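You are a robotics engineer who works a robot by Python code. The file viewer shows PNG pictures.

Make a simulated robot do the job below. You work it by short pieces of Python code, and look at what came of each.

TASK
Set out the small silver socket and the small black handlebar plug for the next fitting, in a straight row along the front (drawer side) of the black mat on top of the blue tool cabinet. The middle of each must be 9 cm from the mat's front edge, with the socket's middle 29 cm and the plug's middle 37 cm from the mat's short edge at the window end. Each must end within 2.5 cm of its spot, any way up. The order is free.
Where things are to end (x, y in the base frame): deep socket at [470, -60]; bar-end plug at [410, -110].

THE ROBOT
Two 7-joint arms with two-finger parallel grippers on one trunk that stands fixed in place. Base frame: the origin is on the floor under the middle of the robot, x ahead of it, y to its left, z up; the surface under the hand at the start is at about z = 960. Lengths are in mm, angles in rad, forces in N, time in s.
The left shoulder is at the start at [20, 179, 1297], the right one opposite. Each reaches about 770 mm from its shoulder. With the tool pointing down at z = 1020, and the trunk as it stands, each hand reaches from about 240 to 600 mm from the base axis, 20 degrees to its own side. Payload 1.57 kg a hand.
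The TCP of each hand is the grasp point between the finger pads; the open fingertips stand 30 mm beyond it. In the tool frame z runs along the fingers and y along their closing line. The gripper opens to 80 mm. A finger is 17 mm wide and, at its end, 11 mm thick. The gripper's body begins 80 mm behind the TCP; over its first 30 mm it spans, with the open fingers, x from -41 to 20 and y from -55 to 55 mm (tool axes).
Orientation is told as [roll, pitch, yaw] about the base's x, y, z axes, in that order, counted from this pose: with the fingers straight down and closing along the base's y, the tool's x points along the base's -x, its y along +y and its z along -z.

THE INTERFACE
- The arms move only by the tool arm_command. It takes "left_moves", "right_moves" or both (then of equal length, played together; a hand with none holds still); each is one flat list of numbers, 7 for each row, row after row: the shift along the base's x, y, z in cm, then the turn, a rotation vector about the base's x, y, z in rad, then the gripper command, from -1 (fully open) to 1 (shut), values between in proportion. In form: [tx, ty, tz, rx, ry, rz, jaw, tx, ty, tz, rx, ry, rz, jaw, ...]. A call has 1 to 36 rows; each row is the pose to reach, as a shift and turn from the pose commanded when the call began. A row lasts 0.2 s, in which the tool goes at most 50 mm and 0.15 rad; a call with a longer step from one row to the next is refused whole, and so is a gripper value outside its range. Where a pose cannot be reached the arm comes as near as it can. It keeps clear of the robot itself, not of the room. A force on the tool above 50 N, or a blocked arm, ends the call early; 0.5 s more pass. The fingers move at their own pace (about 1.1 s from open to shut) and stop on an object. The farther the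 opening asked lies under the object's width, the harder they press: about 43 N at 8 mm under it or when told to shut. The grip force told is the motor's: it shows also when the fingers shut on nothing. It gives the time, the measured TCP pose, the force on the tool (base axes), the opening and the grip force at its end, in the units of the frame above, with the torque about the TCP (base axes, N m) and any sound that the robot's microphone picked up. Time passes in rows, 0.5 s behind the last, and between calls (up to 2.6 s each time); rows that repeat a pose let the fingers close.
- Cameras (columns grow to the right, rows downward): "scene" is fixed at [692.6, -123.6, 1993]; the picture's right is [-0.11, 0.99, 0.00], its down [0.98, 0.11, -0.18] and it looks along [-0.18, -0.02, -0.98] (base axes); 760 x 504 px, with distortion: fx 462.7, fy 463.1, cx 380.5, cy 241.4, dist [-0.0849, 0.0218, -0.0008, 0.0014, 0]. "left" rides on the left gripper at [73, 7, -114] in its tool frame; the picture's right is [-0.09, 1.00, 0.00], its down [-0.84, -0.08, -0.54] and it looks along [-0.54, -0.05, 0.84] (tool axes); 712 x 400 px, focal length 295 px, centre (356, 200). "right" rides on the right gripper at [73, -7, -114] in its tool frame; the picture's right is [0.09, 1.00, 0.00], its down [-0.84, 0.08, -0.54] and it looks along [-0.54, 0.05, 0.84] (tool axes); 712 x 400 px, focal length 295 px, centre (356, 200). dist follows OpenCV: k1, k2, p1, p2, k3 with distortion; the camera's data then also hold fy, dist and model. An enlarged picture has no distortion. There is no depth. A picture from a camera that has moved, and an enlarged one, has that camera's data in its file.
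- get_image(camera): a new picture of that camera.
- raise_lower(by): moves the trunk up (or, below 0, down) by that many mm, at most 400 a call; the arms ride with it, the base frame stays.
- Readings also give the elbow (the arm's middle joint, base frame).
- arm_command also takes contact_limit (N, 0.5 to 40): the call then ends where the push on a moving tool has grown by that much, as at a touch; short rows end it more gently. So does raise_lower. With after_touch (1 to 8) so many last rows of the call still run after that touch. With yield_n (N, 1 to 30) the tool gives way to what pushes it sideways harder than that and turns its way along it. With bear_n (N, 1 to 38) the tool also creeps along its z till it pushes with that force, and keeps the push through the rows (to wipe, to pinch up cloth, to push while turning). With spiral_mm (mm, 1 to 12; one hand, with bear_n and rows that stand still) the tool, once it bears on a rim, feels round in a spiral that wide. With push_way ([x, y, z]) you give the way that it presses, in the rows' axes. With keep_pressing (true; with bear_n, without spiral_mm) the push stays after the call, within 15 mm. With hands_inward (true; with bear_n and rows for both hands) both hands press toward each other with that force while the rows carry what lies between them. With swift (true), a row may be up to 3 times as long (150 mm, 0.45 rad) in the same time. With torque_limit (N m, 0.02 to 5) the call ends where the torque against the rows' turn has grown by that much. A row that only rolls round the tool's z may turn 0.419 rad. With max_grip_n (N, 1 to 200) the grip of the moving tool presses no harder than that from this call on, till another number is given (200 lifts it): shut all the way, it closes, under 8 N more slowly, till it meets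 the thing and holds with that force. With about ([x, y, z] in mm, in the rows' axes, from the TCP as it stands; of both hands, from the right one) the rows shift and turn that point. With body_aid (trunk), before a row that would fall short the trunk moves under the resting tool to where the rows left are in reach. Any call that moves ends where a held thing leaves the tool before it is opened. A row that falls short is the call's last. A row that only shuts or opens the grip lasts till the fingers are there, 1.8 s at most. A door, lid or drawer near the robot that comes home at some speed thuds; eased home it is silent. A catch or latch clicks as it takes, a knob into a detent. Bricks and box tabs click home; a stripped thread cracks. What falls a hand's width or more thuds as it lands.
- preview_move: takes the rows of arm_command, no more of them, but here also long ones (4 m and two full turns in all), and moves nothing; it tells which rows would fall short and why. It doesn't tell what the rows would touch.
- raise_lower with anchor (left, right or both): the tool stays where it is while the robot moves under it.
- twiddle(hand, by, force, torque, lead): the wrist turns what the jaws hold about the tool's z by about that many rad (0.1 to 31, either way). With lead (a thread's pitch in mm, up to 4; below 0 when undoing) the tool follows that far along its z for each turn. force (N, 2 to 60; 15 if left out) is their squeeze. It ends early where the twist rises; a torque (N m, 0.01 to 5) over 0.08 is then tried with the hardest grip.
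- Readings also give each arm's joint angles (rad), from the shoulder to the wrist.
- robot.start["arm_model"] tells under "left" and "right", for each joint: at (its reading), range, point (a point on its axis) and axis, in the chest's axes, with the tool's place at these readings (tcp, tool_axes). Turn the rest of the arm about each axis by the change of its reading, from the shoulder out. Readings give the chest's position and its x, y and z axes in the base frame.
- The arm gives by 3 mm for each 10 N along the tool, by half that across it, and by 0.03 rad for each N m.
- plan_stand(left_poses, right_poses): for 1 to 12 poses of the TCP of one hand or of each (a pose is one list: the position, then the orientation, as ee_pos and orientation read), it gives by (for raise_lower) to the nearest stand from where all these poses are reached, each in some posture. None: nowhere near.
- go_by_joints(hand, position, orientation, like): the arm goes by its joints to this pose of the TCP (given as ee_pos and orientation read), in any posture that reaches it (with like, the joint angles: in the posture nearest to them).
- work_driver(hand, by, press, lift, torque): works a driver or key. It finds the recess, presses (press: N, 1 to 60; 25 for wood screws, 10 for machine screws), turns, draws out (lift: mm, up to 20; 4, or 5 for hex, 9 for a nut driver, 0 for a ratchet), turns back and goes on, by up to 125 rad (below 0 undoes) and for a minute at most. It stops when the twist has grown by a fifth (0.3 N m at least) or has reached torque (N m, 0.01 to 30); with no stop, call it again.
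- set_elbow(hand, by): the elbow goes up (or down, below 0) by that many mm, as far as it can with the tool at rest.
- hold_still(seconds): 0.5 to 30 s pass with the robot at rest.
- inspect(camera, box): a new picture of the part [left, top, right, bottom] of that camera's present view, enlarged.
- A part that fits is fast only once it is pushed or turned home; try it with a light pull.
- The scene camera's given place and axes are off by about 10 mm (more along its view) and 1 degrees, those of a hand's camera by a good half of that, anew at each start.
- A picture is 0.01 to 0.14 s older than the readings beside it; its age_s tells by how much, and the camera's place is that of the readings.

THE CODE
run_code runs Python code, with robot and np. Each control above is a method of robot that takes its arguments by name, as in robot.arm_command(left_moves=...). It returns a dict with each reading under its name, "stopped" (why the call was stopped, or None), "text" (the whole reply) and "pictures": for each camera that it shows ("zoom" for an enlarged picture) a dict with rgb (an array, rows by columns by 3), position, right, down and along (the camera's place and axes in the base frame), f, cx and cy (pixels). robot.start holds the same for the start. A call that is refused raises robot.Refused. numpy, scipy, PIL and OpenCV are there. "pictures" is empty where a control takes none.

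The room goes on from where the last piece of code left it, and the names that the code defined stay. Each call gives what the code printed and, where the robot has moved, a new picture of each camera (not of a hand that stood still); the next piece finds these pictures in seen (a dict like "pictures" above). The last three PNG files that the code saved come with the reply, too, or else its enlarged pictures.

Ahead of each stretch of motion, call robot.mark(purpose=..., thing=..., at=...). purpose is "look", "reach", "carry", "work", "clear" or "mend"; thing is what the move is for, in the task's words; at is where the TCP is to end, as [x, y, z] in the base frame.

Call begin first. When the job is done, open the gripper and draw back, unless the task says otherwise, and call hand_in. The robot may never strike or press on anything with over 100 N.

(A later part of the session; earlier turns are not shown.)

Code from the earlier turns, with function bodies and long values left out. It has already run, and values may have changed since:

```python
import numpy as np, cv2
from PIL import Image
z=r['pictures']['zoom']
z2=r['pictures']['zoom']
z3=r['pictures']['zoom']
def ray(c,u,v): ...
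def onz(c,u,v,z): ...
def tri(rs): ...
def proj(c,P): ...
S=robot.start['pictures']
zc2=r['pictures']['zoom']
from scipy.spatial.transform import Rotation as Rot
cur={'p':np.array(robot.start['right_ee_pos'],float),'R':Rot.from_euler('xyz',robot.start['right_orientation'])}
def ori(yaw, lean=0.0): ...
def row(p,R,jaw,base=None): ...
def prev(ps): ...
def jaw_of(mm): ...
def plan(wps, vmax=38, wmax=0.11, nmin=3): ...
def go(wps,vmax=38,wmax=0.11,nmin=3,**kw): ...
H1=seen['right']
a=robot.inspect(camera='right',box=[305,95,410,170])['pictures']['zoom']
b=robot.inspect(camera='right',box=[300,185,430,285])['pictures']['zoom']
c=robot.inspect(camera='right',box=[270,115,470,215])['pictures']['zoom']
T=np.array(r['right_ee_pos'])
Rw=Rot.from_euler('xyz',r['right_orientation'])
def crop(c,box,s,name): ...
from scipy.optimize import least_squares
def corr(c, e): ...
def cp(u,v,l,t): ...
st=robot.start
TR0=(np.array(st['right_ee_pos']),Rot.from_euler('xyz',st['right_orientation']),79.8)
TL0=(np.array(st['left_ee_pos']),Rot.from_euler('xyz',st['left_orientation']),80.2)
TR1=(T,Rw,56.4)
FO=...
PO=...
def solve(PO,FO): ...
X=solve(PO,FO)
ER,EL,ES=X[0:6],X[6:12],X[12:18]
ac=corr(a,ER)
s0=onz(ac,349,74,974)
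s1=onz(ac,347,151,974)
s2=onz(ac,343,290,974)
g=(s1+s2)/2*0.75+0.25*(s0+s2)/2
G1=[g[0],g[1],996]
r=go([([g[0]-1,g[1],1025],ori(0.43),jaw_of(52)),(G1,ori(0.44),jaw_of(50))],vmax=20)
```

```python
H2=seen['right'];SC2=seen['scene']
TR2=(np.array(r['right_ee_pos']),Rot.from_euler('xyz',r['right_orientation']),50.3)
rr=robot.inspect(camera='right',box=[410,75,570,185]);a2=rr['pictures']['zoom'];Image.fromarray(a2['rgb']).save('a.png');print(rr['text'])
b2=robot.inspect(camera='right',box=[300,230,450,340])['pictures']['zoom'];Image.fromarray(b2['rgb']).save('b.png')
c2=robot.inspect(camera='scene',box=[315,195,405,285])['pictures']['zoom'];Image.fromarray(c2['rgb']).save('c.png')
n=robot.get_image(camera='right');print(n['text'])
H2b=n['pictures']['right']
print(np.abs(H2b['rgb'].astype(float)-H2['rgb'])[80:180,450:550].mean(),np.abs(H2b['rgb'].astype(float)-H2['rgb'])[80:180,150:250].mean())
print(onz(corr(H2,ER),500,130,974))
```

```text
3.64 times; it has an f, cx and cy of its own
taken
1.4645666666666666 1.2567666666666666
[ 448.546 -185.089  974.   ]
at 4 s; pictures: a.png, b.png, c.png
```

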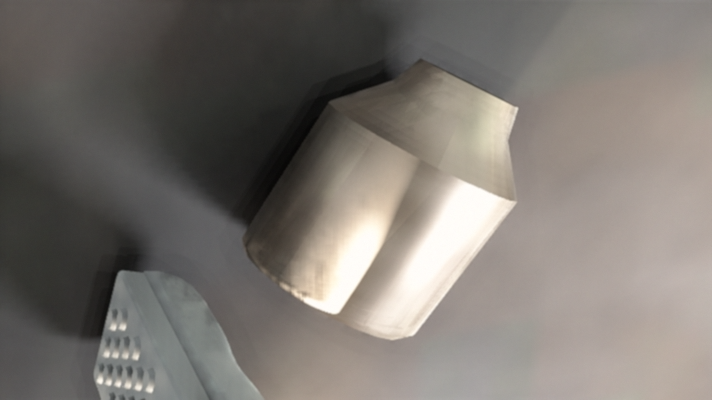

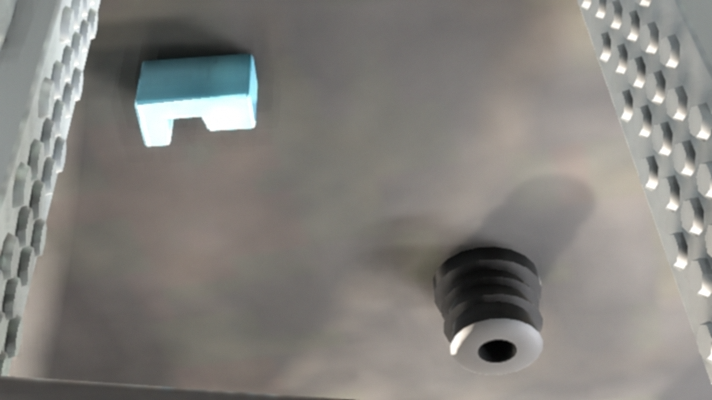

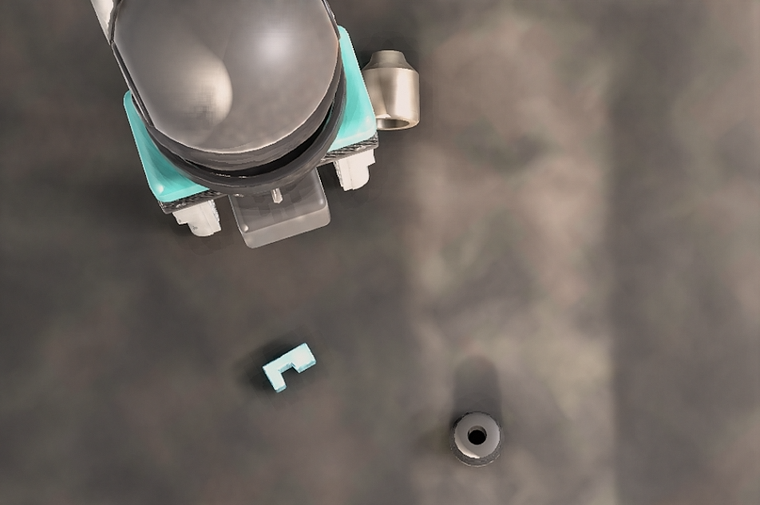

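```python
PO['plugtop'].append(('R',b2,(497,350),2))
PO['tealA']=[('R',b,(262,61),2),('R',b2,(252,54),2)]
PO['tealB']=[('R',b,(170,69),2),('R',b2,(143,60),2)]
PO['tealC']=[('R',b,(173,138),2),('R',b2,(146,146),2),('S',z,(278,334),3)]
PO['small2']=[('R',a2,(470,82),4),('S',c2,(387,55),3)]
PO['shoulder2']=[('R',a2,(424,150),4),('S',c2,(390,73),3)]
FO+=[('R',a2,TR2,1,-1,(119,271),1.5),('R',a2,TR2,1,1,(94,380),3)]
X=solve(PO,FO);ER,EL,ES=X[0:6],X[6:12],X[12:18]
ac=corr(a2,ER)
for zc_ in (973,):
    s0=onz(ac,470,82,zc_);s1=onz(ac,424,150,zc_);s2=onz(ac,328,290,zc_)
    print(s0,s1,s2,np.arctan2(*(s2-s0)[[1,0]]),np.linalg.norm(onz(ac,330,100,zc_)-onz(ac,517,202,zc_)))
cc=corr(c2,ES)
q0=onz(cc,387,55,973);q1=onz(cc,393,122,973);print(q0,q1,np.arctan2(*(q1-q0)[[1,0]]))
```

```text
cost 31.156488045875577 49
[[-8.464  3.035  7.23   0.001  0.004 -0.015]
 [ 4.806 -0.003 -9.115 -0.007  0.001 -0.01 ]
 [ 1.03   1.154 12.811 -0.008  0.005 -0.011]] [ 8.624  1.473 30.08 ]
small [ 478.436 -233.545  976.806] [0.755 0.51  2.445]
shoulder [ 486.43  -229.251  977.701] [0.823 0.579 2.453]
plugtop [ 581.096 -135.007  979.396] [1.151 1.055 1.895]
teal [ 561.711 -211.915  971.14 ] [1.286 0.919 2.559]
c1 [ 450.    -568.732  982.481] [1.918 5.035 8.325]
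c2 [916.993 -99.288 974.426] [4.487 2.967 5.151]
tealA [ 553.3   -205.85   963.244] [2.075 1.144 3.184]
tealB [ 564.154 -221.662  963.671] [2.296 0.924 3.21 ]
tealC [ 572.232 -215.645  974.32 ] [1.315 0.681 2.059]
small2 [ 433.303 -189.393  976.763] [0.68  1.433 2.947]
shoulder2 [ 441.584 -187.68   976.401] [0.665 1.405 2.864]
[-2.1  0.8  1.8  0.1  0.6 -2.1  1.2 -0.  -2.3 -1.1  0.1 -1.4  0.1  0.1
  0.9 -0.6  0.4 -0.8  0.2  0.7  0.1  2.4 -0.2  1.  -0.4  2.7 -1.6  0.3
 -0.8 -2.4  1.4 -0.6  0.8 -1.2  0.6 -0.3 -0.2  0.3  0.5  0.3 -0.2 -1.3
  0.1 -1.2 -0.6  0.1  0.1 -0.2  0.  -0.4 -0.  -0.1 -0.3  0.3 -0.3 -0.2
 -0.1 -0.1  0.4 -0.1  1.1  0.2  0.3  0.5 -0.5 -0.6 -0.2 -0.1 -0.   0.
  0.   0.1 -0.1 -0.2 -0.   0.2  0.2  0.5 -0.2 -0.4  0.1 -0.1  0.   0.1
 -0.   0.  -0.  -0.   0.   0.4  0.1 -0.3 -0.1 -0.4  0.  -0.1  0.   0.1
 -0.2  0.2 -0.1 -0.3  0.7]
[ 433.01  -187.167  973.   ] [ 441.67  -185.689  973.   ] [ 461.624 -182.447  973.   ] 0.16346364182217282 29.47152406638012
[ 432.643 -189.705  973.   ] [ 459.7  -183.89  973.  ] 0.21171098188093
at 4 s; pictures: none, as the robot has not moved
```

```python
G1=np.array([450.0,-186.0,997])
robot.mark(purpose='mend',thing='small silver socket',at=list(G1))
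wp=[([495,-225,1022],ori(0.42),jaw_of(50)),([482,-214,1042],ori(0.35),jaw_of(53)),([450,-186,1038],ori(0.19),jaw_of(56))]
print(robot.preview_move(right_moves=plan(wp,vmax=22))['text'])
r=go(wp,vmax=22)
H3=robot.get_image(camera='right')['pictures']['right']
a3=robot.inspect(camera='right',box=[290,90,460,200])['pictures']['zoom'];Image.fromarray(a3['rgb']).save('a.png')
```

```text
every row is in reach
6 rows; stopped None
t: 5.1
left_ee_pos: [397.8, 49.3, 1228.7]
left_orientation: [0.001, 0.001, 0.001]
left_contact_force: [0.2, 0.9, 0.5]
left_ft_torque: [0.03, -0.01, 0.0]
left_finger_gap: 80.2
left_grip_force: 0.1
left_joint angles: [1.686, 0.436, -1.243, 1.642, -1.431, 1.936, -1.892]
left_elbow: [289.4, 275.6, 1339.4]
right_ee_pos: [449.9, -186.1, 1037.7]
right_orientation: [-0.009, -0.003, 0.19]
right_contact_force: [0.9, -0.5, -0.2]
right_ft_torque: [0.02, 0.01, 0.01]
right_finger_gap: 55.3
right_grip_force: 0.0
right_joint angles: [1.407, 0.771, -1.504, 1.597, -1.698, 1.527, -2.505]
right_elbow: [245.0, -361.9, 1264.1]
right joints allow a turn about the tool's z of: [5.585, -0.349]
trunk travel left (down, up): [-350.0, 220.0]
chest position: [-0.5, -0.1, 1297.7]
chest axes: [[1.0, 0.0, 0.0], [0.0, 1.0, -0.0001], [0.0, 0.0001, 1.0]]
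at 5 s; pictures: scene, right, a.png
```

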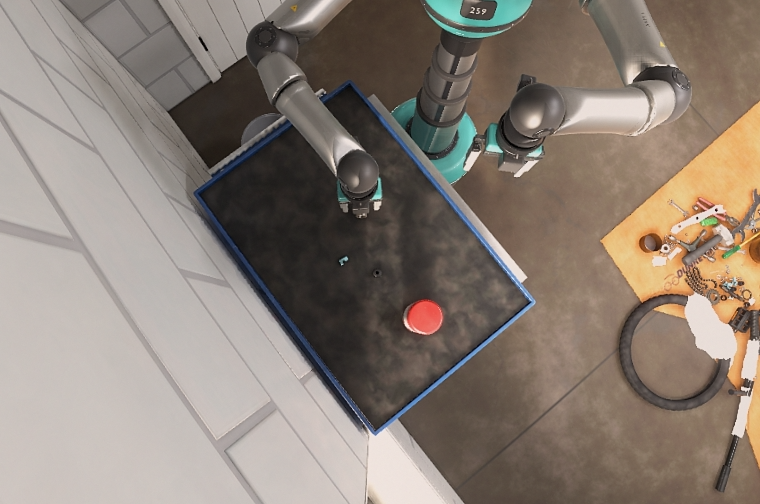

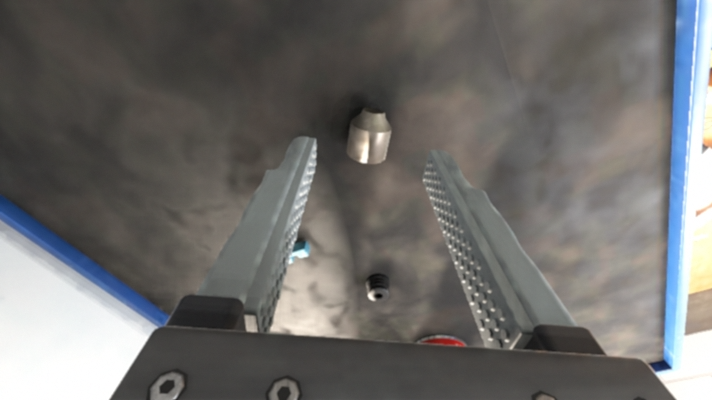

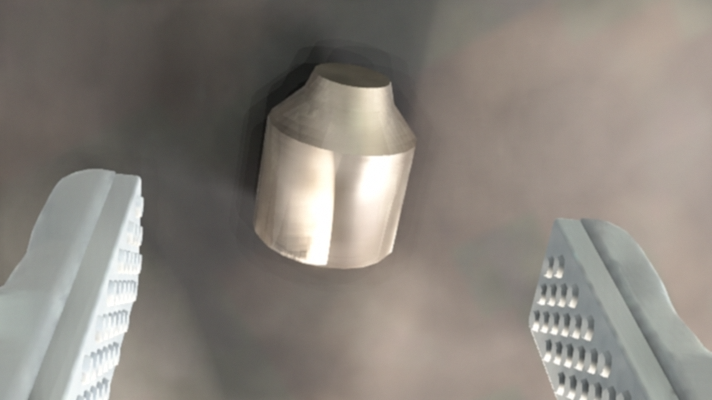

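```python
b3=robot.inspect(camera='right',box=[330,255,430,320])['pictures']['zoom'];Image.fromarray(b3['rgb']).save('b.png')
PO['small2'].append(('R',a3,(353,75),2));PO['shoulder2'].append(('R',a3,(341,131),3))
X=solve(PO,FO);ER,EL,ES=X[0:6],X[6:12],X[12:18]
ac=corr(a3,ER)
for zc_ in (975,):
    s0=onz(ac,353,75,zc_);s1=onz(ac,341,131,zc_);s2=onz(ac,324,238,zc_)
    print(s0,s1,s2,np.arctan2(*(s2-s0)[[1,0]]),np.linalg.norm(onz(ac,267,120,zc_)-onz(ac,416,142,zc_)))
```

```text
cost 31.826192320629414 53
[[-8.461  2.932  7.329  0.     0.004 -0.015]
 [ 4.612  0.014 -9.021 -0.007  0.002 -0.01 ]
 [ 1.088  1.144 11.717 -0.008  0.006 -0.009]] [ 8.616  1.447 30.074]
small [ 478.641 -233.426  976.235] [0.716 0.491 2.326]
shoulder [ 486.652 -229.106  977.127] [0.782 0.555 2.334]
plugtop [ 581.536 -134.583  978.95 ] [1.015 0.935 1.796]
teal [ 562.025 -211.69   970.664] [1.229 0.882 2.471]
c1 [ 449.984 -567.768  983.951] [1.864 4.9   8.127]
c2 [917.896 -99.252 974.312] [4.338 2.934 5.083]
tealA [ 553.481 -205.731  963.014] [2.057 1.124 3.168]
tealB [ 564.362 -221.553  963.431] [2.273 0.905 3.193]
tealC [ 572.576 -215.474  973.944] [1.253 0.65  2.002]
small2 [ 432.984 -188.022  974.069] [0.586 0.434 1.643]
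shoulder2 [ 441.665 -187.15   975.517] [0.611 0.566 1.756]
[-2.1  0.7  1.8  0.   0.6 -2.1  1.2  0.  -2.3 -1.   0.3 -1.4  0.1  0.1
  0.8 -0.7  0.4 -0.7  0.2  0.6  0.1  2.4 -0.3  1.  -0.4  2.7 -1.5  0.3
 -0.8 -2.4  1.4 -0.6  0.8 -1.2  0.6 -0.3 -0.2  0.3  0.6  0.3 -0.2 -1.3
  0.1 -1.2 -0.6  0.2  0.2 -0.3 -0.1 -0.7  0.  -0.1 -0.3  0.4 -0.2 -0.3
 -0.1 -0.3  0.5 -0.   1.1  0.2  0.5  0.5 -0.5 -0.6 -0.3 -0.1 -0.   0.1
  0.1  0.  -0.1 -0.2 -0.   0.2  0.2  0.4 -0.2 -0.3  0.1 -0.1  0.   0.1
 -0.   0.  -0.  -0.   0.   0.5  0.2 -0.3 -0.1 -0.5  0.   0.  -0.4  0.8
 -0.1 -0.2  0.3  0.2  0.  -0.4  0.7 -0.  -0.2]
[ 432.633 -188.119  975.   ] [ 441.889 -187.034  975.   ] [ 460.862 -183.791  975.   ] 0.15210636146034734 24.834086966643802
at 5 s; pictures: b.png
```

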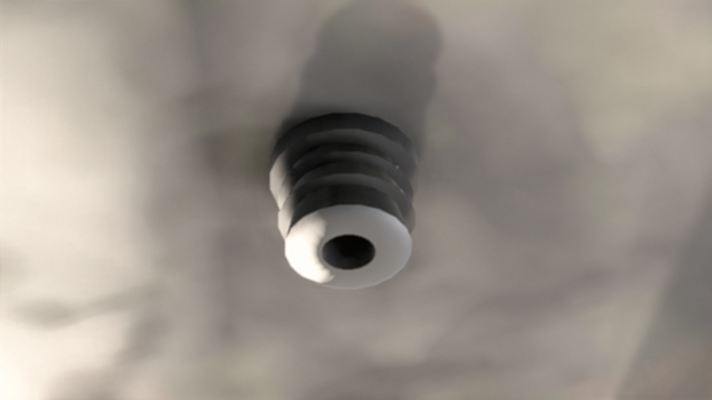

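```python
G1=np.array([450.3,-185.6,996.5])
robot.mark(purpose='reach',thing='small silver socket',at=list(G1))
r=go([(G1,ori(0.17),jaw_of(48))],vmax=16)
im=robot.get_image(camera='right')['pictures']['right']
Image.fromarray(im['rgb']).save('a.png')
u=proj(corr(im,ER),[451,-185.5,987]).round().astype(int)
patch=im['rgb'][u[1]-8:u[1]+8,u[0]-12:u[0]+12].mean();print(u,patch)
if r['stopped'] is None and patch>125:
    r=robot.arm_command(right_moves=[0,0,0,0,0,0,1],max_grip_n=25);cur['jaw']=1.0
    print(r['text'])
```

```text
4 rows; stopped None
t: 6.7
left_ee_pos: [397.8, 49.2, 1228.8]
left_orientation: [0.001, 0.001, 0.001]
left_contact_force: [0.2, 0.1, 0.8]
left_ft_torque: [0.03, -0.02, 0.04]
left_finger_gap: 80.2
left_grip_force: 0.1
left_joint angles: [1.686, 0.436, -1.244, 1.642, -1.431, 1.936, -1.892]
left_elbow: [289.4, 275.6, 1339.4]
right_ee_pos: [450.0, -186.8, 995.7]
right_orientation: [0.001, 0.003, 0.168]
right_contact_force: [-0.5, -0.5, -0.4]
right_ft_torque: [-0.03, -0.01, 0.03]
right_finger_gap: 47.9
right_grip_force: 0.1
right_joint angles: [1.333, 0.752, -1.529, 1.545, -1.738, 1.449, -2.51]
right_elbow: [245.1, -355.6, 1243.8]
right joints allow a turn about the tool's z of: [5.585, -0.524]
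trunk travel left (down, up): [-350.0, 220.0]
chest position: [-0.5, -0.2, 1297.7]
chest axes: [[1.0, 0.0, 0.0], [0.0, 1.0, 0.0], [0.0, 0.0, 1.0]]
[374 182] 162.76128472222223
t: 8.1
left_ee_pos: [397.8, 49.2, 1228.7]
left_orientation: [0.001, 0.001, 0.001]
left_contact_force: [-0.3, -0.3, 0.5]
left_mean force: [-0.05, 0.22, -0.24]
left_ft_torque: [0.02, -0.04, 0.03]
left_finger_gap: 80.2
left_grip_force: 0.2
left_joint angles: [1.686, 0.436, -1.244, 1.642, -1.431, 1.936, -1.892]
left_elbow: [289.4, 275.6, 1339.4]
right_ee_pos: [449.9, -186.6, 995.6]
right_orientation: [0.001, 0.005, 0.168]
right_contact_force: [0.1, 0.3, -0.4]
right_mean force: [-0.22, 0.02, 0.12]
right_ft_torque: [0.0, 0.04, 0.01]
right_finger_gap: 23.9
right_grip_force: 24.4
right_joint angles: [1.332, 0.752, -1.529, 1.545, -1.738, 1.449, -2.51]
right_elbow: [245.1, -355.6, 1243.8]
right joints allow a turn about the tool's z of: [5.585, -0.524]
trunk travel left (down, up): [-350.0, 220.0]
chest position: [-0.5, -0.2, 1297.7]
chest axes: [[1.0, 0.0, 0.0], [0.0, 1.0, 0.0], [0.0, 0.0, 1.0]]
at 8 s; pictures: scene, right, a.png
```

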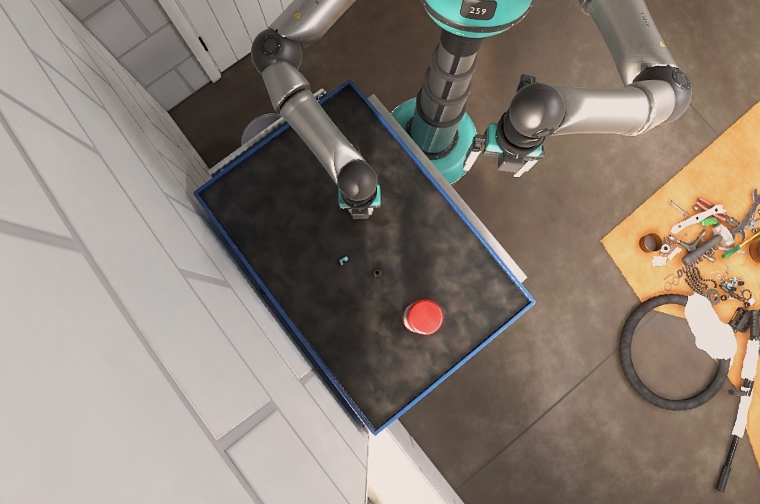

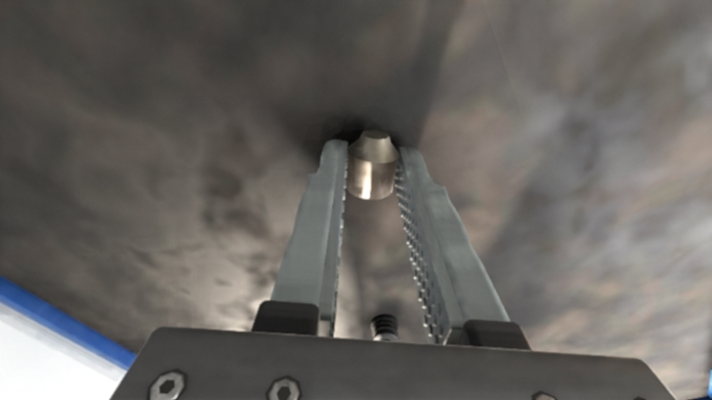

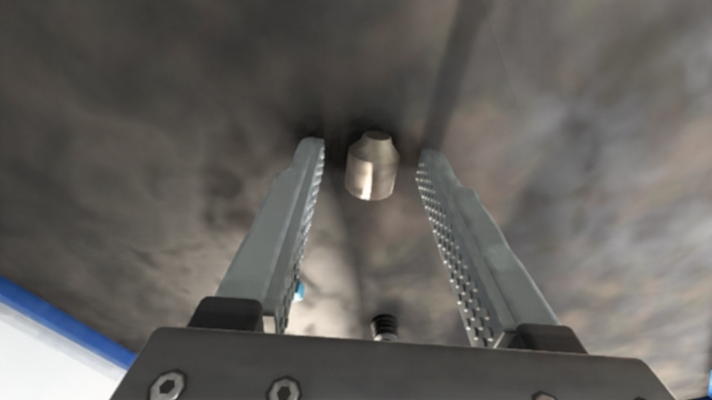

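```python
k1=robot.inspect(camera='scene',box=[480,265,570,335])['pictures']['zoom'];Image.fromarray(k1['rgb']).save('a.png')
k2=robot.inspect(camera='scene',box=[310,65,400,135])['pictures']['zoom'];Image.fromarray(k2['rgb']).save('b.png')
k3=robot.inspect(camera='scene',box=[335,385,425,455])['pictures']['zoom'];Image.fromarray(k3['rgb']).save('c.png')
```

```text
at 8 s; pictures: a.png, b.png, c.png
```

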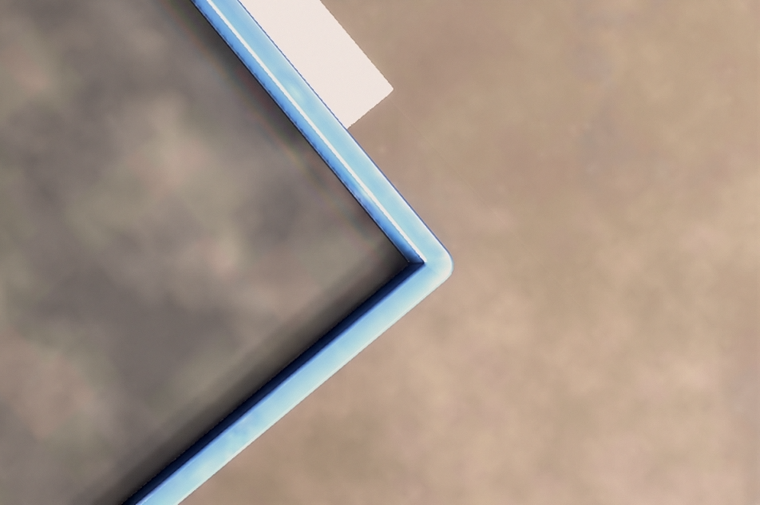

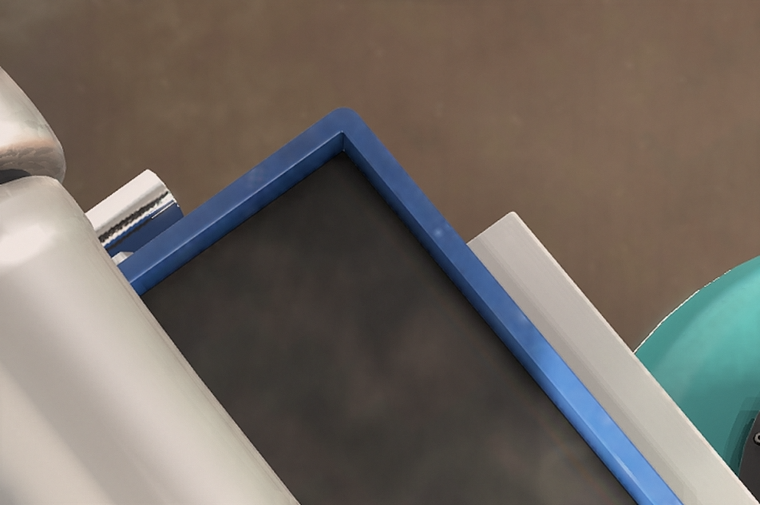

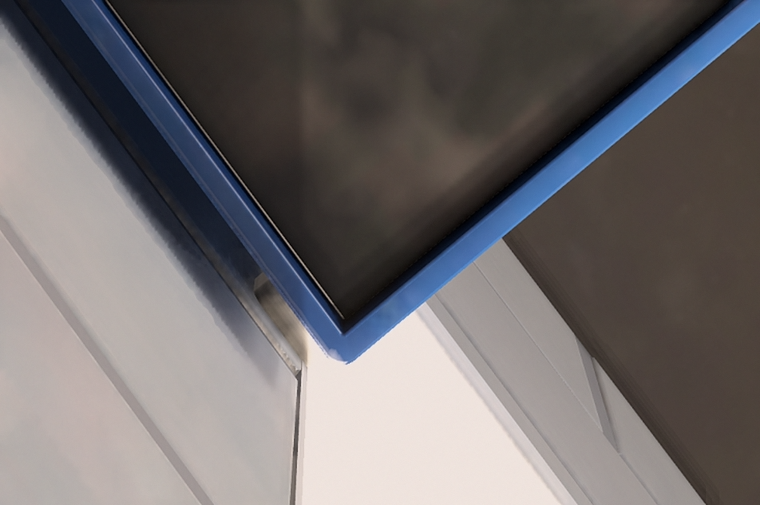

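```python
A=onz(corr(k1,ES),408,263,962);B=onz(corr(k2,ES),344,151,962);C=onz(corr(k3,ES),343,320,962)
u=(B-A)/np.linalg.norm(B-A);nn=np.array([-u[1],u[0],0]);nn*=np.sign(nn@(C-A))
print(A,B,C,np.linalg.norm(B-A),np.linalg.norm(C-A),u@(C-A)/np.linalg.norm(C-A))
print(A+290*u+90*nn,A+370*u+90*nn)
```

```text
[605.259 206.041 962.   ] [ 139.886 -254.004  962.   ] [ 912.134 -102.152  962.   ] 654.3810831031237 434.9197331958012 -0.003613027976586168
[462.293 -61.841 962.   ] [ 405.4   -118.083  962.   ]
at 8 s; pictures: none, as the robot has not moved
```

```python
P1=np.array([469,-60,996.0])
robot.mark(purpose='carry',thing='small silver socket',at=list(P1))
wp=[([451,-180,1022],ori(0.17),1),([459,-125,1042],ori(0.17),1),([468,-66,1024],ori(0.17),1),([469,-60,1002],ori(0.17),1)]
rows=plan(wp,vmax=26)
for zt in (998,996.0): rows+=[float(x) for x in row([469,-60,zt],ori(0.17),1)]
print(robot.preview_move(right_moves=rows)['text'])
r=robot.arm_command(right_moves=rows);print(r['stopped'],r['text'])
cur.update(p=P1.copy(),R=ori(0.17))
```

```text
every row is in reach
None t: 10.6
left_ee_pos: [397.8, 49.3, 1228.7]
left_orientation: [0.001, 0.001, 0.001]
left_contact_force: [0.1, 0.5, -0.1]
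left_ft_torque: [-0.02, 0.0, 0.0]
left_finger_gap: 80.2
left_grip_force: 0.1
left_joint angles: [1.686, 0.436, -1.244, 1.642, -1.431, 1.936, -1.892]
left_elbow: [289.4, 275.6, 1339.4]
right_ee_pos: [468.5, -60.8, 996.7]
right_orientation: [0.0, -0.002, 0.168]
right_contact_force: [0.0, 0.1, 0.5]
right_ft_torque: [0.01, 0.03, 0.0]
right_finger_gap: 23.9
right_grip_force: 24.4
right_joint angles: [1.347, 0.389, -1.538, 1.347, -1.763, 1.475, -2.346]
right_elbow: [291.5, -262.2, 1237.0]
right joints allow a turn about the tool's z of: [5.411, -0.524]
trunk travel left (down, up): [-350.0, 220.0]
chest position: [-0.5, -0.2, 1297.7]
chest axes: [[1.0, 0.0, 0.0], [0.0, 1.0, 0.0], [0.0, 0.0, 1.0]]
at 11 s; pictures: scene, right
```

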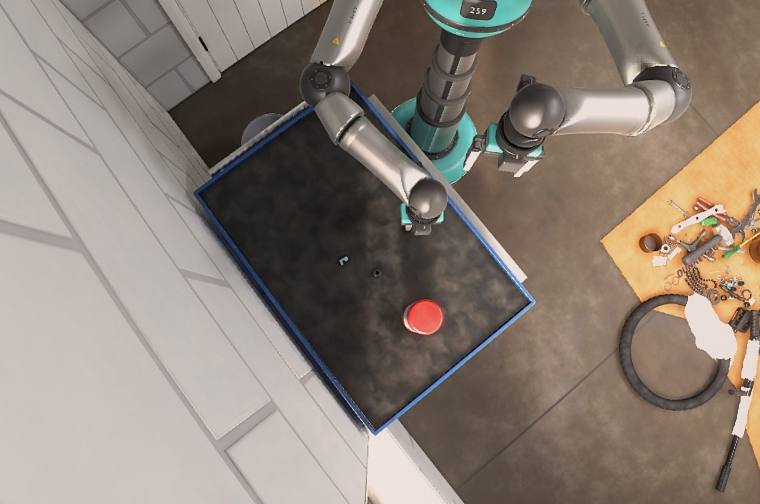

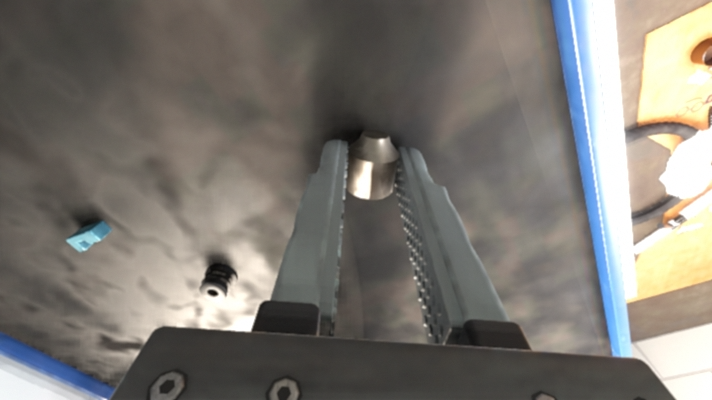

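```python
b4=robot.inspect(camera='right',box=[170,250,270,315])['pictures']['zoom'];Image.fromarray(b4['rgb']).save('b.png')
PL=np.array([581.5,-134.6,970.0])
def tcp_for(yaw,lean,tipz=967.0):
    R=ori(yaw,lean);d=R.apply([0,0,-1.0])
    tip=PL+d*((tipz-PL[2])/d[2])
    return tip-30*d,R,d
for yaw in (0.1,0.17):
  for lean in (0.1,0.15,0.2,0.25,0.3):
    p,R,d=tcp_for(yaw,lean)
    print(yaw,lean,p,prev([([469,-60,1040],ori(0.17)),(p-45*d,R),(p,R),(p+[-5,0,40],R)]))
print(onz(corr(S['left'],EL),318,236,962),onz(corr(zc2,ES),466,346,1160))
```

```text
0.1 0.1 [ 578.819 -134.869  996.85 ] every row is in reach
0.1 0.15 [ 577.49  -135.002  996.663] every row is in reach
0.1 0.2 [ 576.175 -135.134  996.402] every row is in reach
0.1 0.25 [ 574.877 -135.265  996.067] every row is in reach
0.1 0.3 [ 573.602 -135.392  995.66 ] every row is in reach
0.17 0.1 [ 578.845 -135.056  996.85 ] every row is in reach
0.17 0.15 [ 577.528 -135.282  996.663] every row is in reach
0.17 0.2 [ 576.225 -135.505  996.402] every row is in reach
0.17 0.25 [ 574.94  -135.726  996.067] every row is in reach
0.17 0.3 [ 573.677 -135.943  995.66 ] every row is in reach
[641.511 -32.105 962.   ] [ 669.203  -39.541 1160.   ]
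at 11 s; pictures: scene, b.png
```

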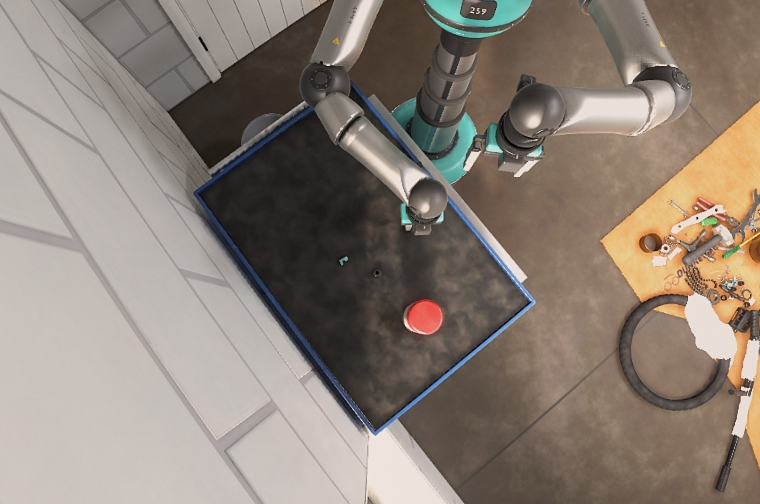

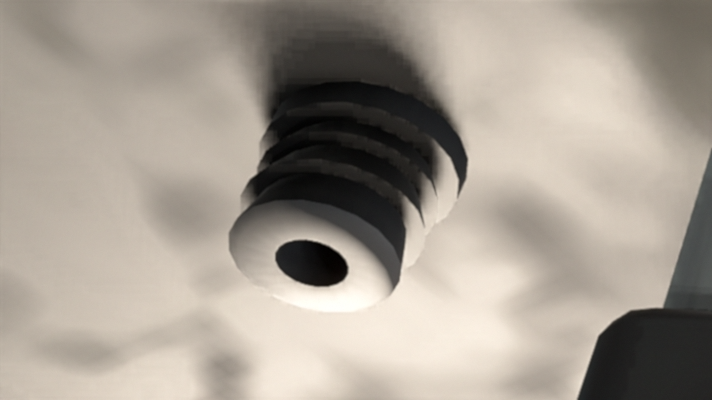

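```python
PO['plugtop']+= [('R',b3,(349,251),3),('R',b4,(312,263),3)]
X=solve(PO,FO);ER,EL,ES=X[0:6],X[6:12],X[12:18]
robot.mark(purpose='clear',thing='small silver socket',at=[469,-60,994.7])
rows=[0,0,-0.13,0,0,0,1]*2+[0,0,-0.13,0,0,0,jaw_of(29)]+[0,0,-0.13,0,0,0,jaw_of(38)]+[0,0,-0.13,0,0,0,jaw_of(48)]
r=robot.arm_command(right_moves=rows);print(r['stopped'],r['text'])
cur['p']=cur['p']+[0,0,-1.3];cur['jaw']=jaw_of(48)
```

```text
cost 34.447102807387274 57
[[-8.354  2.769  7.78  -0.001  0.004 -0.015]
 [ 4.217  0.042 -8.617 -0.007  0.004 -0.01 ]
 [ 0.831  1.419  5.798 -0.009  0.007 -0.012]] [ 8.586  1.34  30.066]
small [ 479.112 -233.206  974.914] [0.676 0.479 2.198]
shoulder [ 487.161 -228.867  975.813] [0.734 0.542 2.206]
plugtop [ 582.576 -133.294  977.355] [0.567 0.485 1.542]
teal [ 562.927 -211.316  969.262] [1.079 0.866 2.322]
c1 [ 451.027 -570.348  980.025] [1.793 4.576 7.811]
c2 [921.516 -97.132 971.739] [3.437 2.644 4.772]
tealA [ 553.791 -205.546  962.49 ] [2.05  1.119 3.152]
tealB [ 564.72  -221.37   962.876] [2.267 0.9   3.178]
tealC [ 573.555 -215.06   972.706] [1.085 0.613 1.876]
small2 [ 433.189 -187.941  973.656] [0.577 0.429 1.629]
shoulder2 [ 441.87  -187.026  975.031] [0.602 0.56  1.74 ]
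[-2.1  0.7  1.9 -0.1  0.6 -2.2  1.1  0.  -2.2 -1.   0.6 -1.4  0.1  0.2
  0.4 -0.7  0.5 -0.9  0.1  0.5  0.1  2.3 -0.4  1.  -0.5  2.9 -1.5  0.3
 -0.8 -2.3  1.3 -0.7  0.9 -1.2  0.6 -0.3 -0.2  0.3  0.5  0.2 -0.2 -1.4
  0.1 -1.2 -0.6  0.1  0.2 -0.2 -0.3 -0.6 -0.  -0.1 -0.4  0.3 -0.2 -0.2
 -0.2 -0.3  0.4 -0.   1.   1.1  0.5  0.8 -0.3 -0.2 -1.  -1.4  0.7  0.1
  0.1 -0.  -0.   0.2  0.2 -0.1 -0.2 -0.3 -0.1  0.5  0.3  0.5 -0.2 -0.4
  0.1 -0.   0.   0.  -0.   0.1 -0.  -0.1  0.   0.6  0.4 -0.3 -0.3 -0.6
 -0.1 -0.1 -0.3  0.6 -0.2 -0.1  0.2  0.2  0.1 -0.6  0.5  0.1 -0.2]
None t: 12.5
left_ee_pos: [397.8, 49.2, 1228.8]
left_orientation: [0.001, 0.001, 0.001]
left_contact_force: [-0.1, -0.1, 0.2]
left_mean force: [-0.23, -0.32, 0.13]
left_ft_torque: [-0.02, 0.0, 0.02]
left_finger_gap: 80.2
left_grip_force: 0.0
left_joint angles: [1.686, 0.436, -1.243, 1.642, -1.431, 1.936, -1.892]
left_elbow: [289.4, 275.6, 1339.4]
right_ee_pos: [469.2, -60.7, 994.2]
right_orientation: [0.0, 0.0, 0.168]
right_contact_force: [-0.4, 0.3, -0.4]
right_mean force: [0.0, -0.14, 0.13]
right_ft_torque: [-0.04, -0.02, 0.0]
right_finger_gap: 48.2
right_grip_force: 0.1
right_joint angles: [1.346, 0.387, -1.538, 1.344, -1.763, 1.473, -2.347]
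right_elbow: [293.2, -266.1, 1235.5]
right joints allow a turn about the tool's z of: [5.411, -0.524]
trunk travel left (down, up): [-350.0, 220.0]
chest position: [-0.5, -0.2, 1297.7]
chest axes: [[1.0, 0.0, 0.0], [0.0, 1.0, 0.0], [0.0, 0.0, 1.0]]
at 13 s; pictures: scene, right
```

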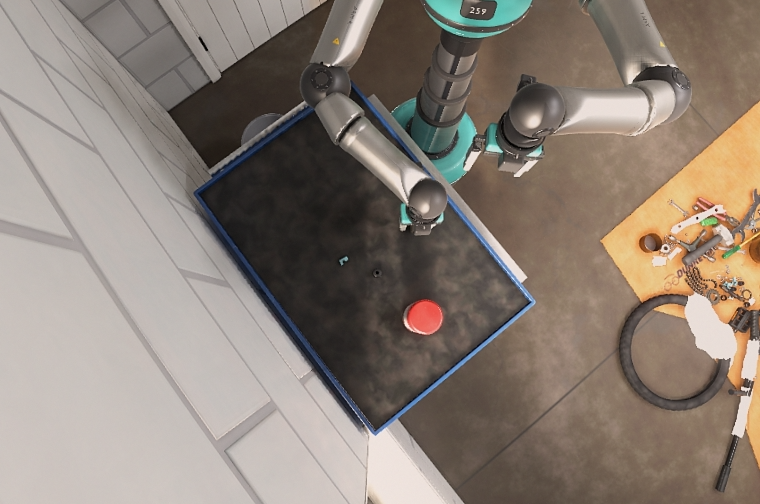

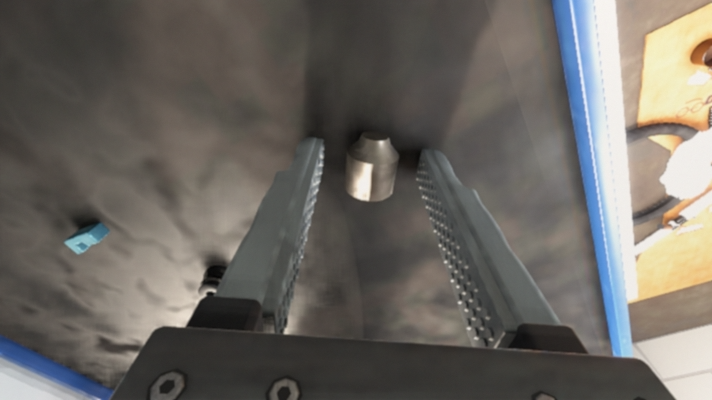

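```python
PL=np.array([582.6,-133.3,969.5])
G2,R2,d2=tcp_for(0.17,0.2,966.5)
robot.mark(purpose='reach',thing='small black handlebar plug',at=[float(x) for x in G2])
wp=[([469,-60.5,1024],ori(0.17,0.0),jaw_of(48)),([485,-75,1048],ori(0.17,0.05),jaw_of(48)),([545,-128,1050],ori(0.17,0.17),jaw_of(48)),(G2-36*d2,R2,jaw_of(48))]
print(robot.preview_move(right_moves=plan(wp,vmax=28))['text'])
r=go(wp,vmax=28)
a5=robot.inspect(camera='right',box=[290,100,460,210])['pictures']['zoom'];Image.fromarray(a5['rgb']).save('a.png')
print(proj(corr(a5,ER),[582.6,-133.3,977.4]))
```

```text
every row is in reach
9 rows; stopped None
t: 14.8
left_ee_pos: [397.7, 49.2, 1228.8]
left_orientation: [0.001, 0.001, 0.001]
left_contact_force: [0.4, 0.3, 0.6]
left_ft_torque: [0.01, -0.03, 0.0]
left_finger_gap: 80.2
left_grip_force: 0.0
left_joint angles: [1.686, 0.436, -1.244, 1.642, -1.431, 1.936, -1.892]
left_elbow: [289.4, 275.6, 1339.4]
right_ee_pos: [570.7, -135.6, 1031.2]
right_orientation: [-0.005, -0.196, 0.169]
right_contact_force: [-0.3, 0.0, 0.2]
right_ft_torque: [0.01, -0.01, -0.02]
right_finger_gap: 48.2
right_grip_force: 0.0
right_joint angles: [1.41, 0.419, -1.485, 1.03, -1.794, 1.337, -2.69]
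right_elbow: [292.0, -271.3, 1256.6]
right joints allow a turn about the tool's z of: [5.76, -0.175]
trunk travel left (down, up): [-350.0, 220.0]
chest position: [-0.6, -0.2, 1297.7]
chest axes: [[1.0, 0.0, 0.0], [0.0, 1.0, 0.0], [0.0, 0.0, 1.0]]
[340.255 166.592]
at 15 s; pictures: scene, right, a.png
```

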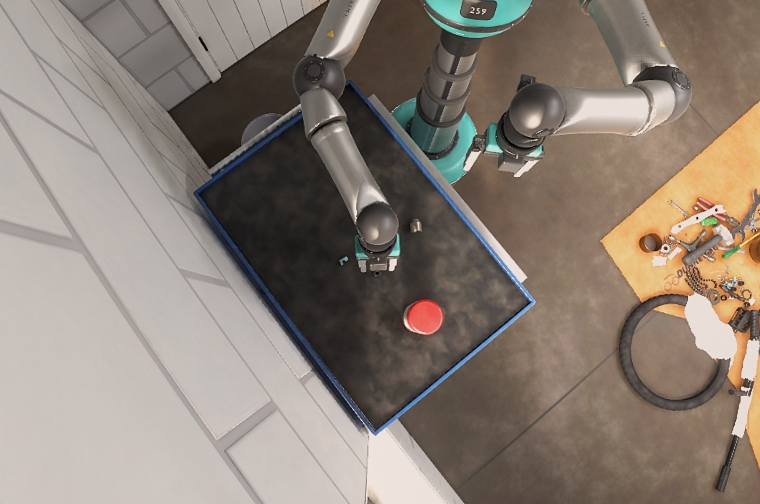

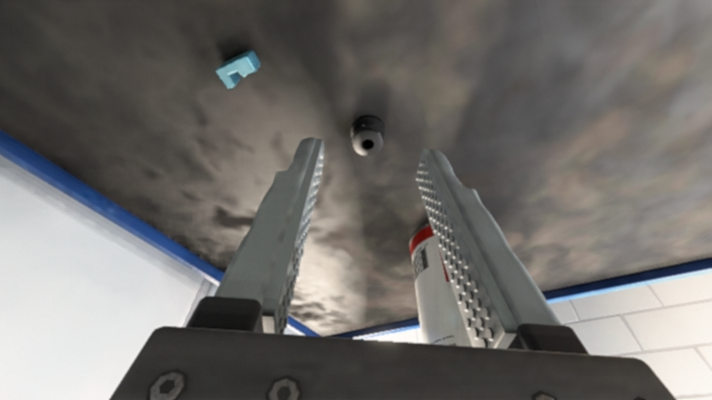

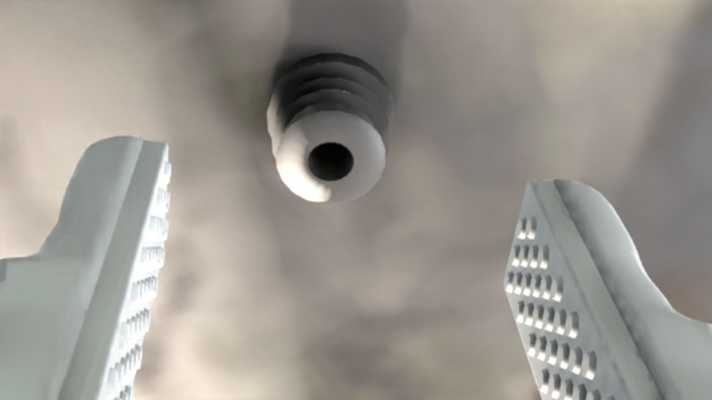

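```python
q=onz(corr(a5,ER),331,161,977.4);print(q)
PL=np.array([(q[0]*2+582.6)/3,(q[1]*2-133.3)/3,969.5])
G2,R2,d2=tcp_for(0.17,0.2,966.3);print(G2)
r=go([(G2,R2,jaw_of(42))],vmax=14)
a6=robot.inspect(camera='right',box=[290,115,460,225])['pictures']['zoom'];Image.fromarray(a6['rgb']).save('a.png')
u6=proj(corr(a6,ER),[PL[0],PL[1],977.4]).round().astype(int)
gray=cv2.GaussianBlur(a6['rgb'].mean(2),(0,0),6)
sub=gray[u6[1]-25:u6[1]+25,u6[0]-25:u6[0]+25];print(u6,sub.min(),np.unravel_index(sub.argmin(),sub.shape))
if r['stopped'] is None and sub.min()<35 and abs(r['right_contact_force'][2])<4:
    r=robot.arm_command(right_moves=[0,0,0,0,0,0,1],max_grip_n=18);cur['jaw']=1.0
    print(r['text'])
```

```text
[ 582.036 -135.053  977.4  ]
[ 576.989 -135.367  995.702]
4 rows; stopped None
t: 15.9
left_ee_pos: [397.8, 49.2, 1228.7]
left_orientation: [0.001, 0.001, 0.001]
left_contact_force: [0.5, -0.4, 0.1]
left_ft_torque: [0.01, -0.01, 0.03]
left_finger_gap: 80.2
left_grip_force: 0.0
left_joint angles: [1.686, 0.436, -1.244, 1.642, -1.431, 1.936, -1.892]
left_elbow: [289.4, 275.6, 1339.4]
right_ee_pos: [577.8, -135.7, 995.6]
right_orientation: [-0.003, -0.195, 0.17]
right_contact_force: [-0.3, 0.5, 0.3]
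right_ft_torque: [-0.02, 0.03, -0.01]
right_finger_gap: 42.3
right_grip_force: 0.0
right_joint angles: [1.354, 0.37, -1.497, 0.922, -1.806, 1.265, -2.74]
right_elbow: [294.9, -260.6, 1241.1]
right joints allow a turn about the tool's z of: [6.109, -0.175]
trunk travel left (down, up): [-350.0, 220.0]
chest position: [-0.5, -0.2, 1297.7]
chest axes: [[1.0, 0.0, 0.0], [0.0, 1.0, 0.0], [0.0, 0.0, 1.0]]
[348 228] 5.6523374174817 (np.int64(9), np.int64(26))
t: 17.5
left_ee_pos: [397.8, 49.2, 1228.7]
left_orientation: [0.001, 0.001, 0.001]
left_contact_force: [0.2, 0.3, 1.6]
left_mean force: [-0.04, -0.09, 0.15]
left_ft_torque: [0.01, -0.02, 0.02]
left_finger_gap: 80.2
left_grip_force: 0.1
left_joint angles: [1.686, 0.436, -1.243, 1.642, -1.431, 1.936, -1.892]
left_elbow: [289.4, 275.6, 1339.4]
right_ee_pos: [577.8, -135.6, 995.7]
right_orientation: [-0.003, -0.195, 0.17]
right_contact_force: [-1.2, -0.1, 0.8]
right_mean force: [0.08, 0.0, -0.12]
right_ft_torque: [0.0, 0.04, -0.01]
right_finger_gap: 22.0
right_grip_force: 16.3
right_joint angles: [1.356, 0.37, -1.499, 0.922, -1.808, 1.265, -2.74]
right_elbow: [294.9, -260.6, 1241.1]
right joints allow a turn about the tool's z of: [6.109, -0.175]
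trunk travel left (down, up): [-350.0, 220.0]
chest position: [-0.5, -0.2, 1297.7]
chest axes: [[1.0, 0.0, 0.0], [0.0, 1.0, 0.0], [0.0, 0.0, 1.0]]
at 18 s; pictures: scene, right, a.png
```

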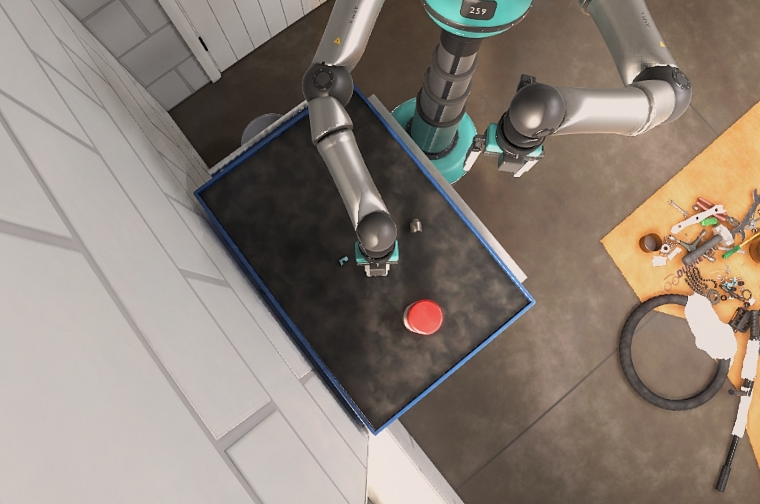

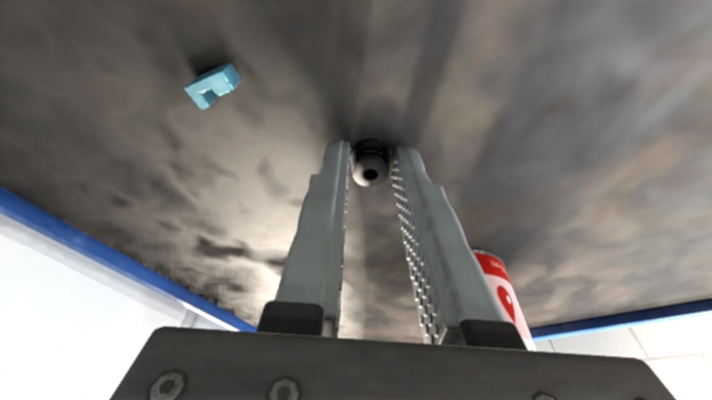

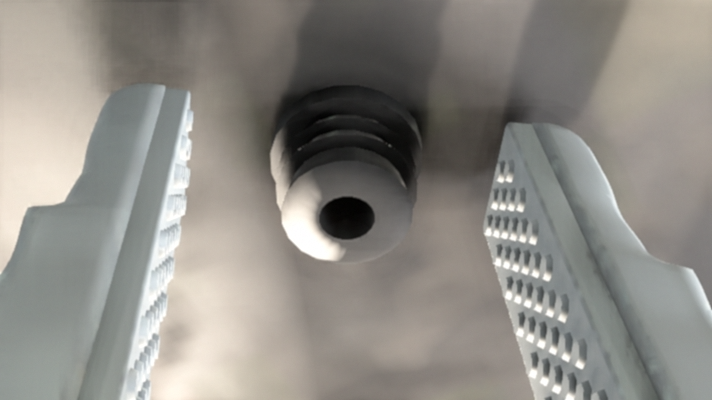

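```python
a7=robot.inspect(camera='right',box=[315,125,430,195])['pictures']['zoom'];Image.fromarray(a7['rgb']).save('a.png')
ac=corr(a6,ER)
for zc_ in (961,963,965,967): print(zc_,onz(ac,271,153,zc_),onz(ac,423,153,zc_),np.linalg.norm(onz(ac,271,153,zc_)-onz(ac,423,153,zc_)))
print(onz(ac,347,218,977.4),tri([ray(ac,347,218),ray(corr(b4,ER),312,263),ray(corr(b2,ER),497,350)]))
```

```text
961 [ 584.853 -145.112  961.   ] [ 578.456 -124.025  961.   ] 22.03544679337313
963 [ 583.451 -145.41   963.   ] [ 577.154 -124.653  963.   ] 21.691609217828493
965 [ 582.049 -145.709  965.   ] [ 575.852 -125.28   965.   ] 21.347771642283895
967 [ 580.647 -146.007  967.   ] [ 574.55  -125.908  967.   ] 21.00393406673934
[ 580.593 -135.094  977.4  ] (array([ 581.734, -133.944,  977.596]), [np.float64(1.4441229815016496), np.float64(0.8415831937993686), np.float64(0.7827094759836364)])
at 18 s; pictures: a.png
```

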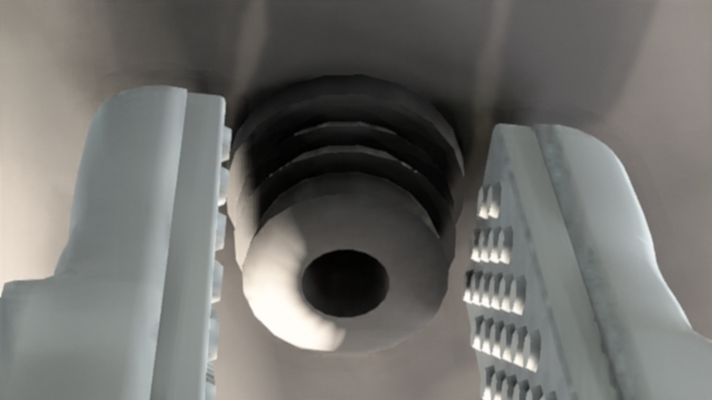

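```python
P2=np.array([404.0,-115.0,995.0])
robot.mark(purpose='carry',thing='small black handlebar plug',at=list(P2))
wp=[([574,-135.3,1012],R2,1),([545,-133,1026],R2,1),([440,-120,1026],R2,1),([408,-115.5,1014],R2,1),([404,-115,1001],R2,1)]
rows=plan(wp,vmax=27)
for zt in (997,995.0): rows+=[float(x) for x in row([404,-115,zt],R2,1)]
print(robot.preview_move(right_moves=rows)['text'])
r=robot.arm_command(right_moves=rows);print(r['stopped'],r['text'])
if r['stopped'] is None: cur.update(p=P2.copy(),R=R2)
a8=robot.inspect(camera='right',box=[315,125,430,195])['pictures']['zoom'];Image.fromarray(a8['rgb']).save('a.png')
```

```text
every row is in reach
None t: 20.1
left_ee_pos: [397.7, 49.2, 1228.9]
left_orientation: [0.001, 0.001, 0.001]
left_contact_force: [0.4, 0.0, -0.1]
left_ft_torque: [0.01, -0.01, 0.03]
left_finger_gap: 80.2
left_grip_force: 0.0
left_joint angles: [1.688, 0.435, -1.243, 1.641, -1.429, 1.937, -1.892]
left_elbow: [291.3, 278.3, 1337.4]
right_ee_pos: [406.6, -115.0, 995.8]
right_orientation: [-0.003, -0.195, 0.17]
right_contact_force: [-0.5, 0.2, 2.9]
right_ft_torque: [-0.02, 0.03, -0.01]
right_finger_gap: 22.0
right_grip_force: 16.3
right_joint angles: [1.321, 0.761, -1.597, 1.946, -1.988, 1.358, -2.08]
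right_elbow: [241.2, -357.8, 1240.2]
right joints allow a turn about the tool's z of: [5.585, -1.047]
trunk travel left (down, up): [-350.0, 220.0]
chest position: [-0.6, -0.2, 1297.1]
chest axes: [[1.0, 0.0, 0.0001], [0.0, 1.0, 0.0], [-0.0001, 0.0, 1.0]]
at 20 s; pictures: scene, right, a.png
```

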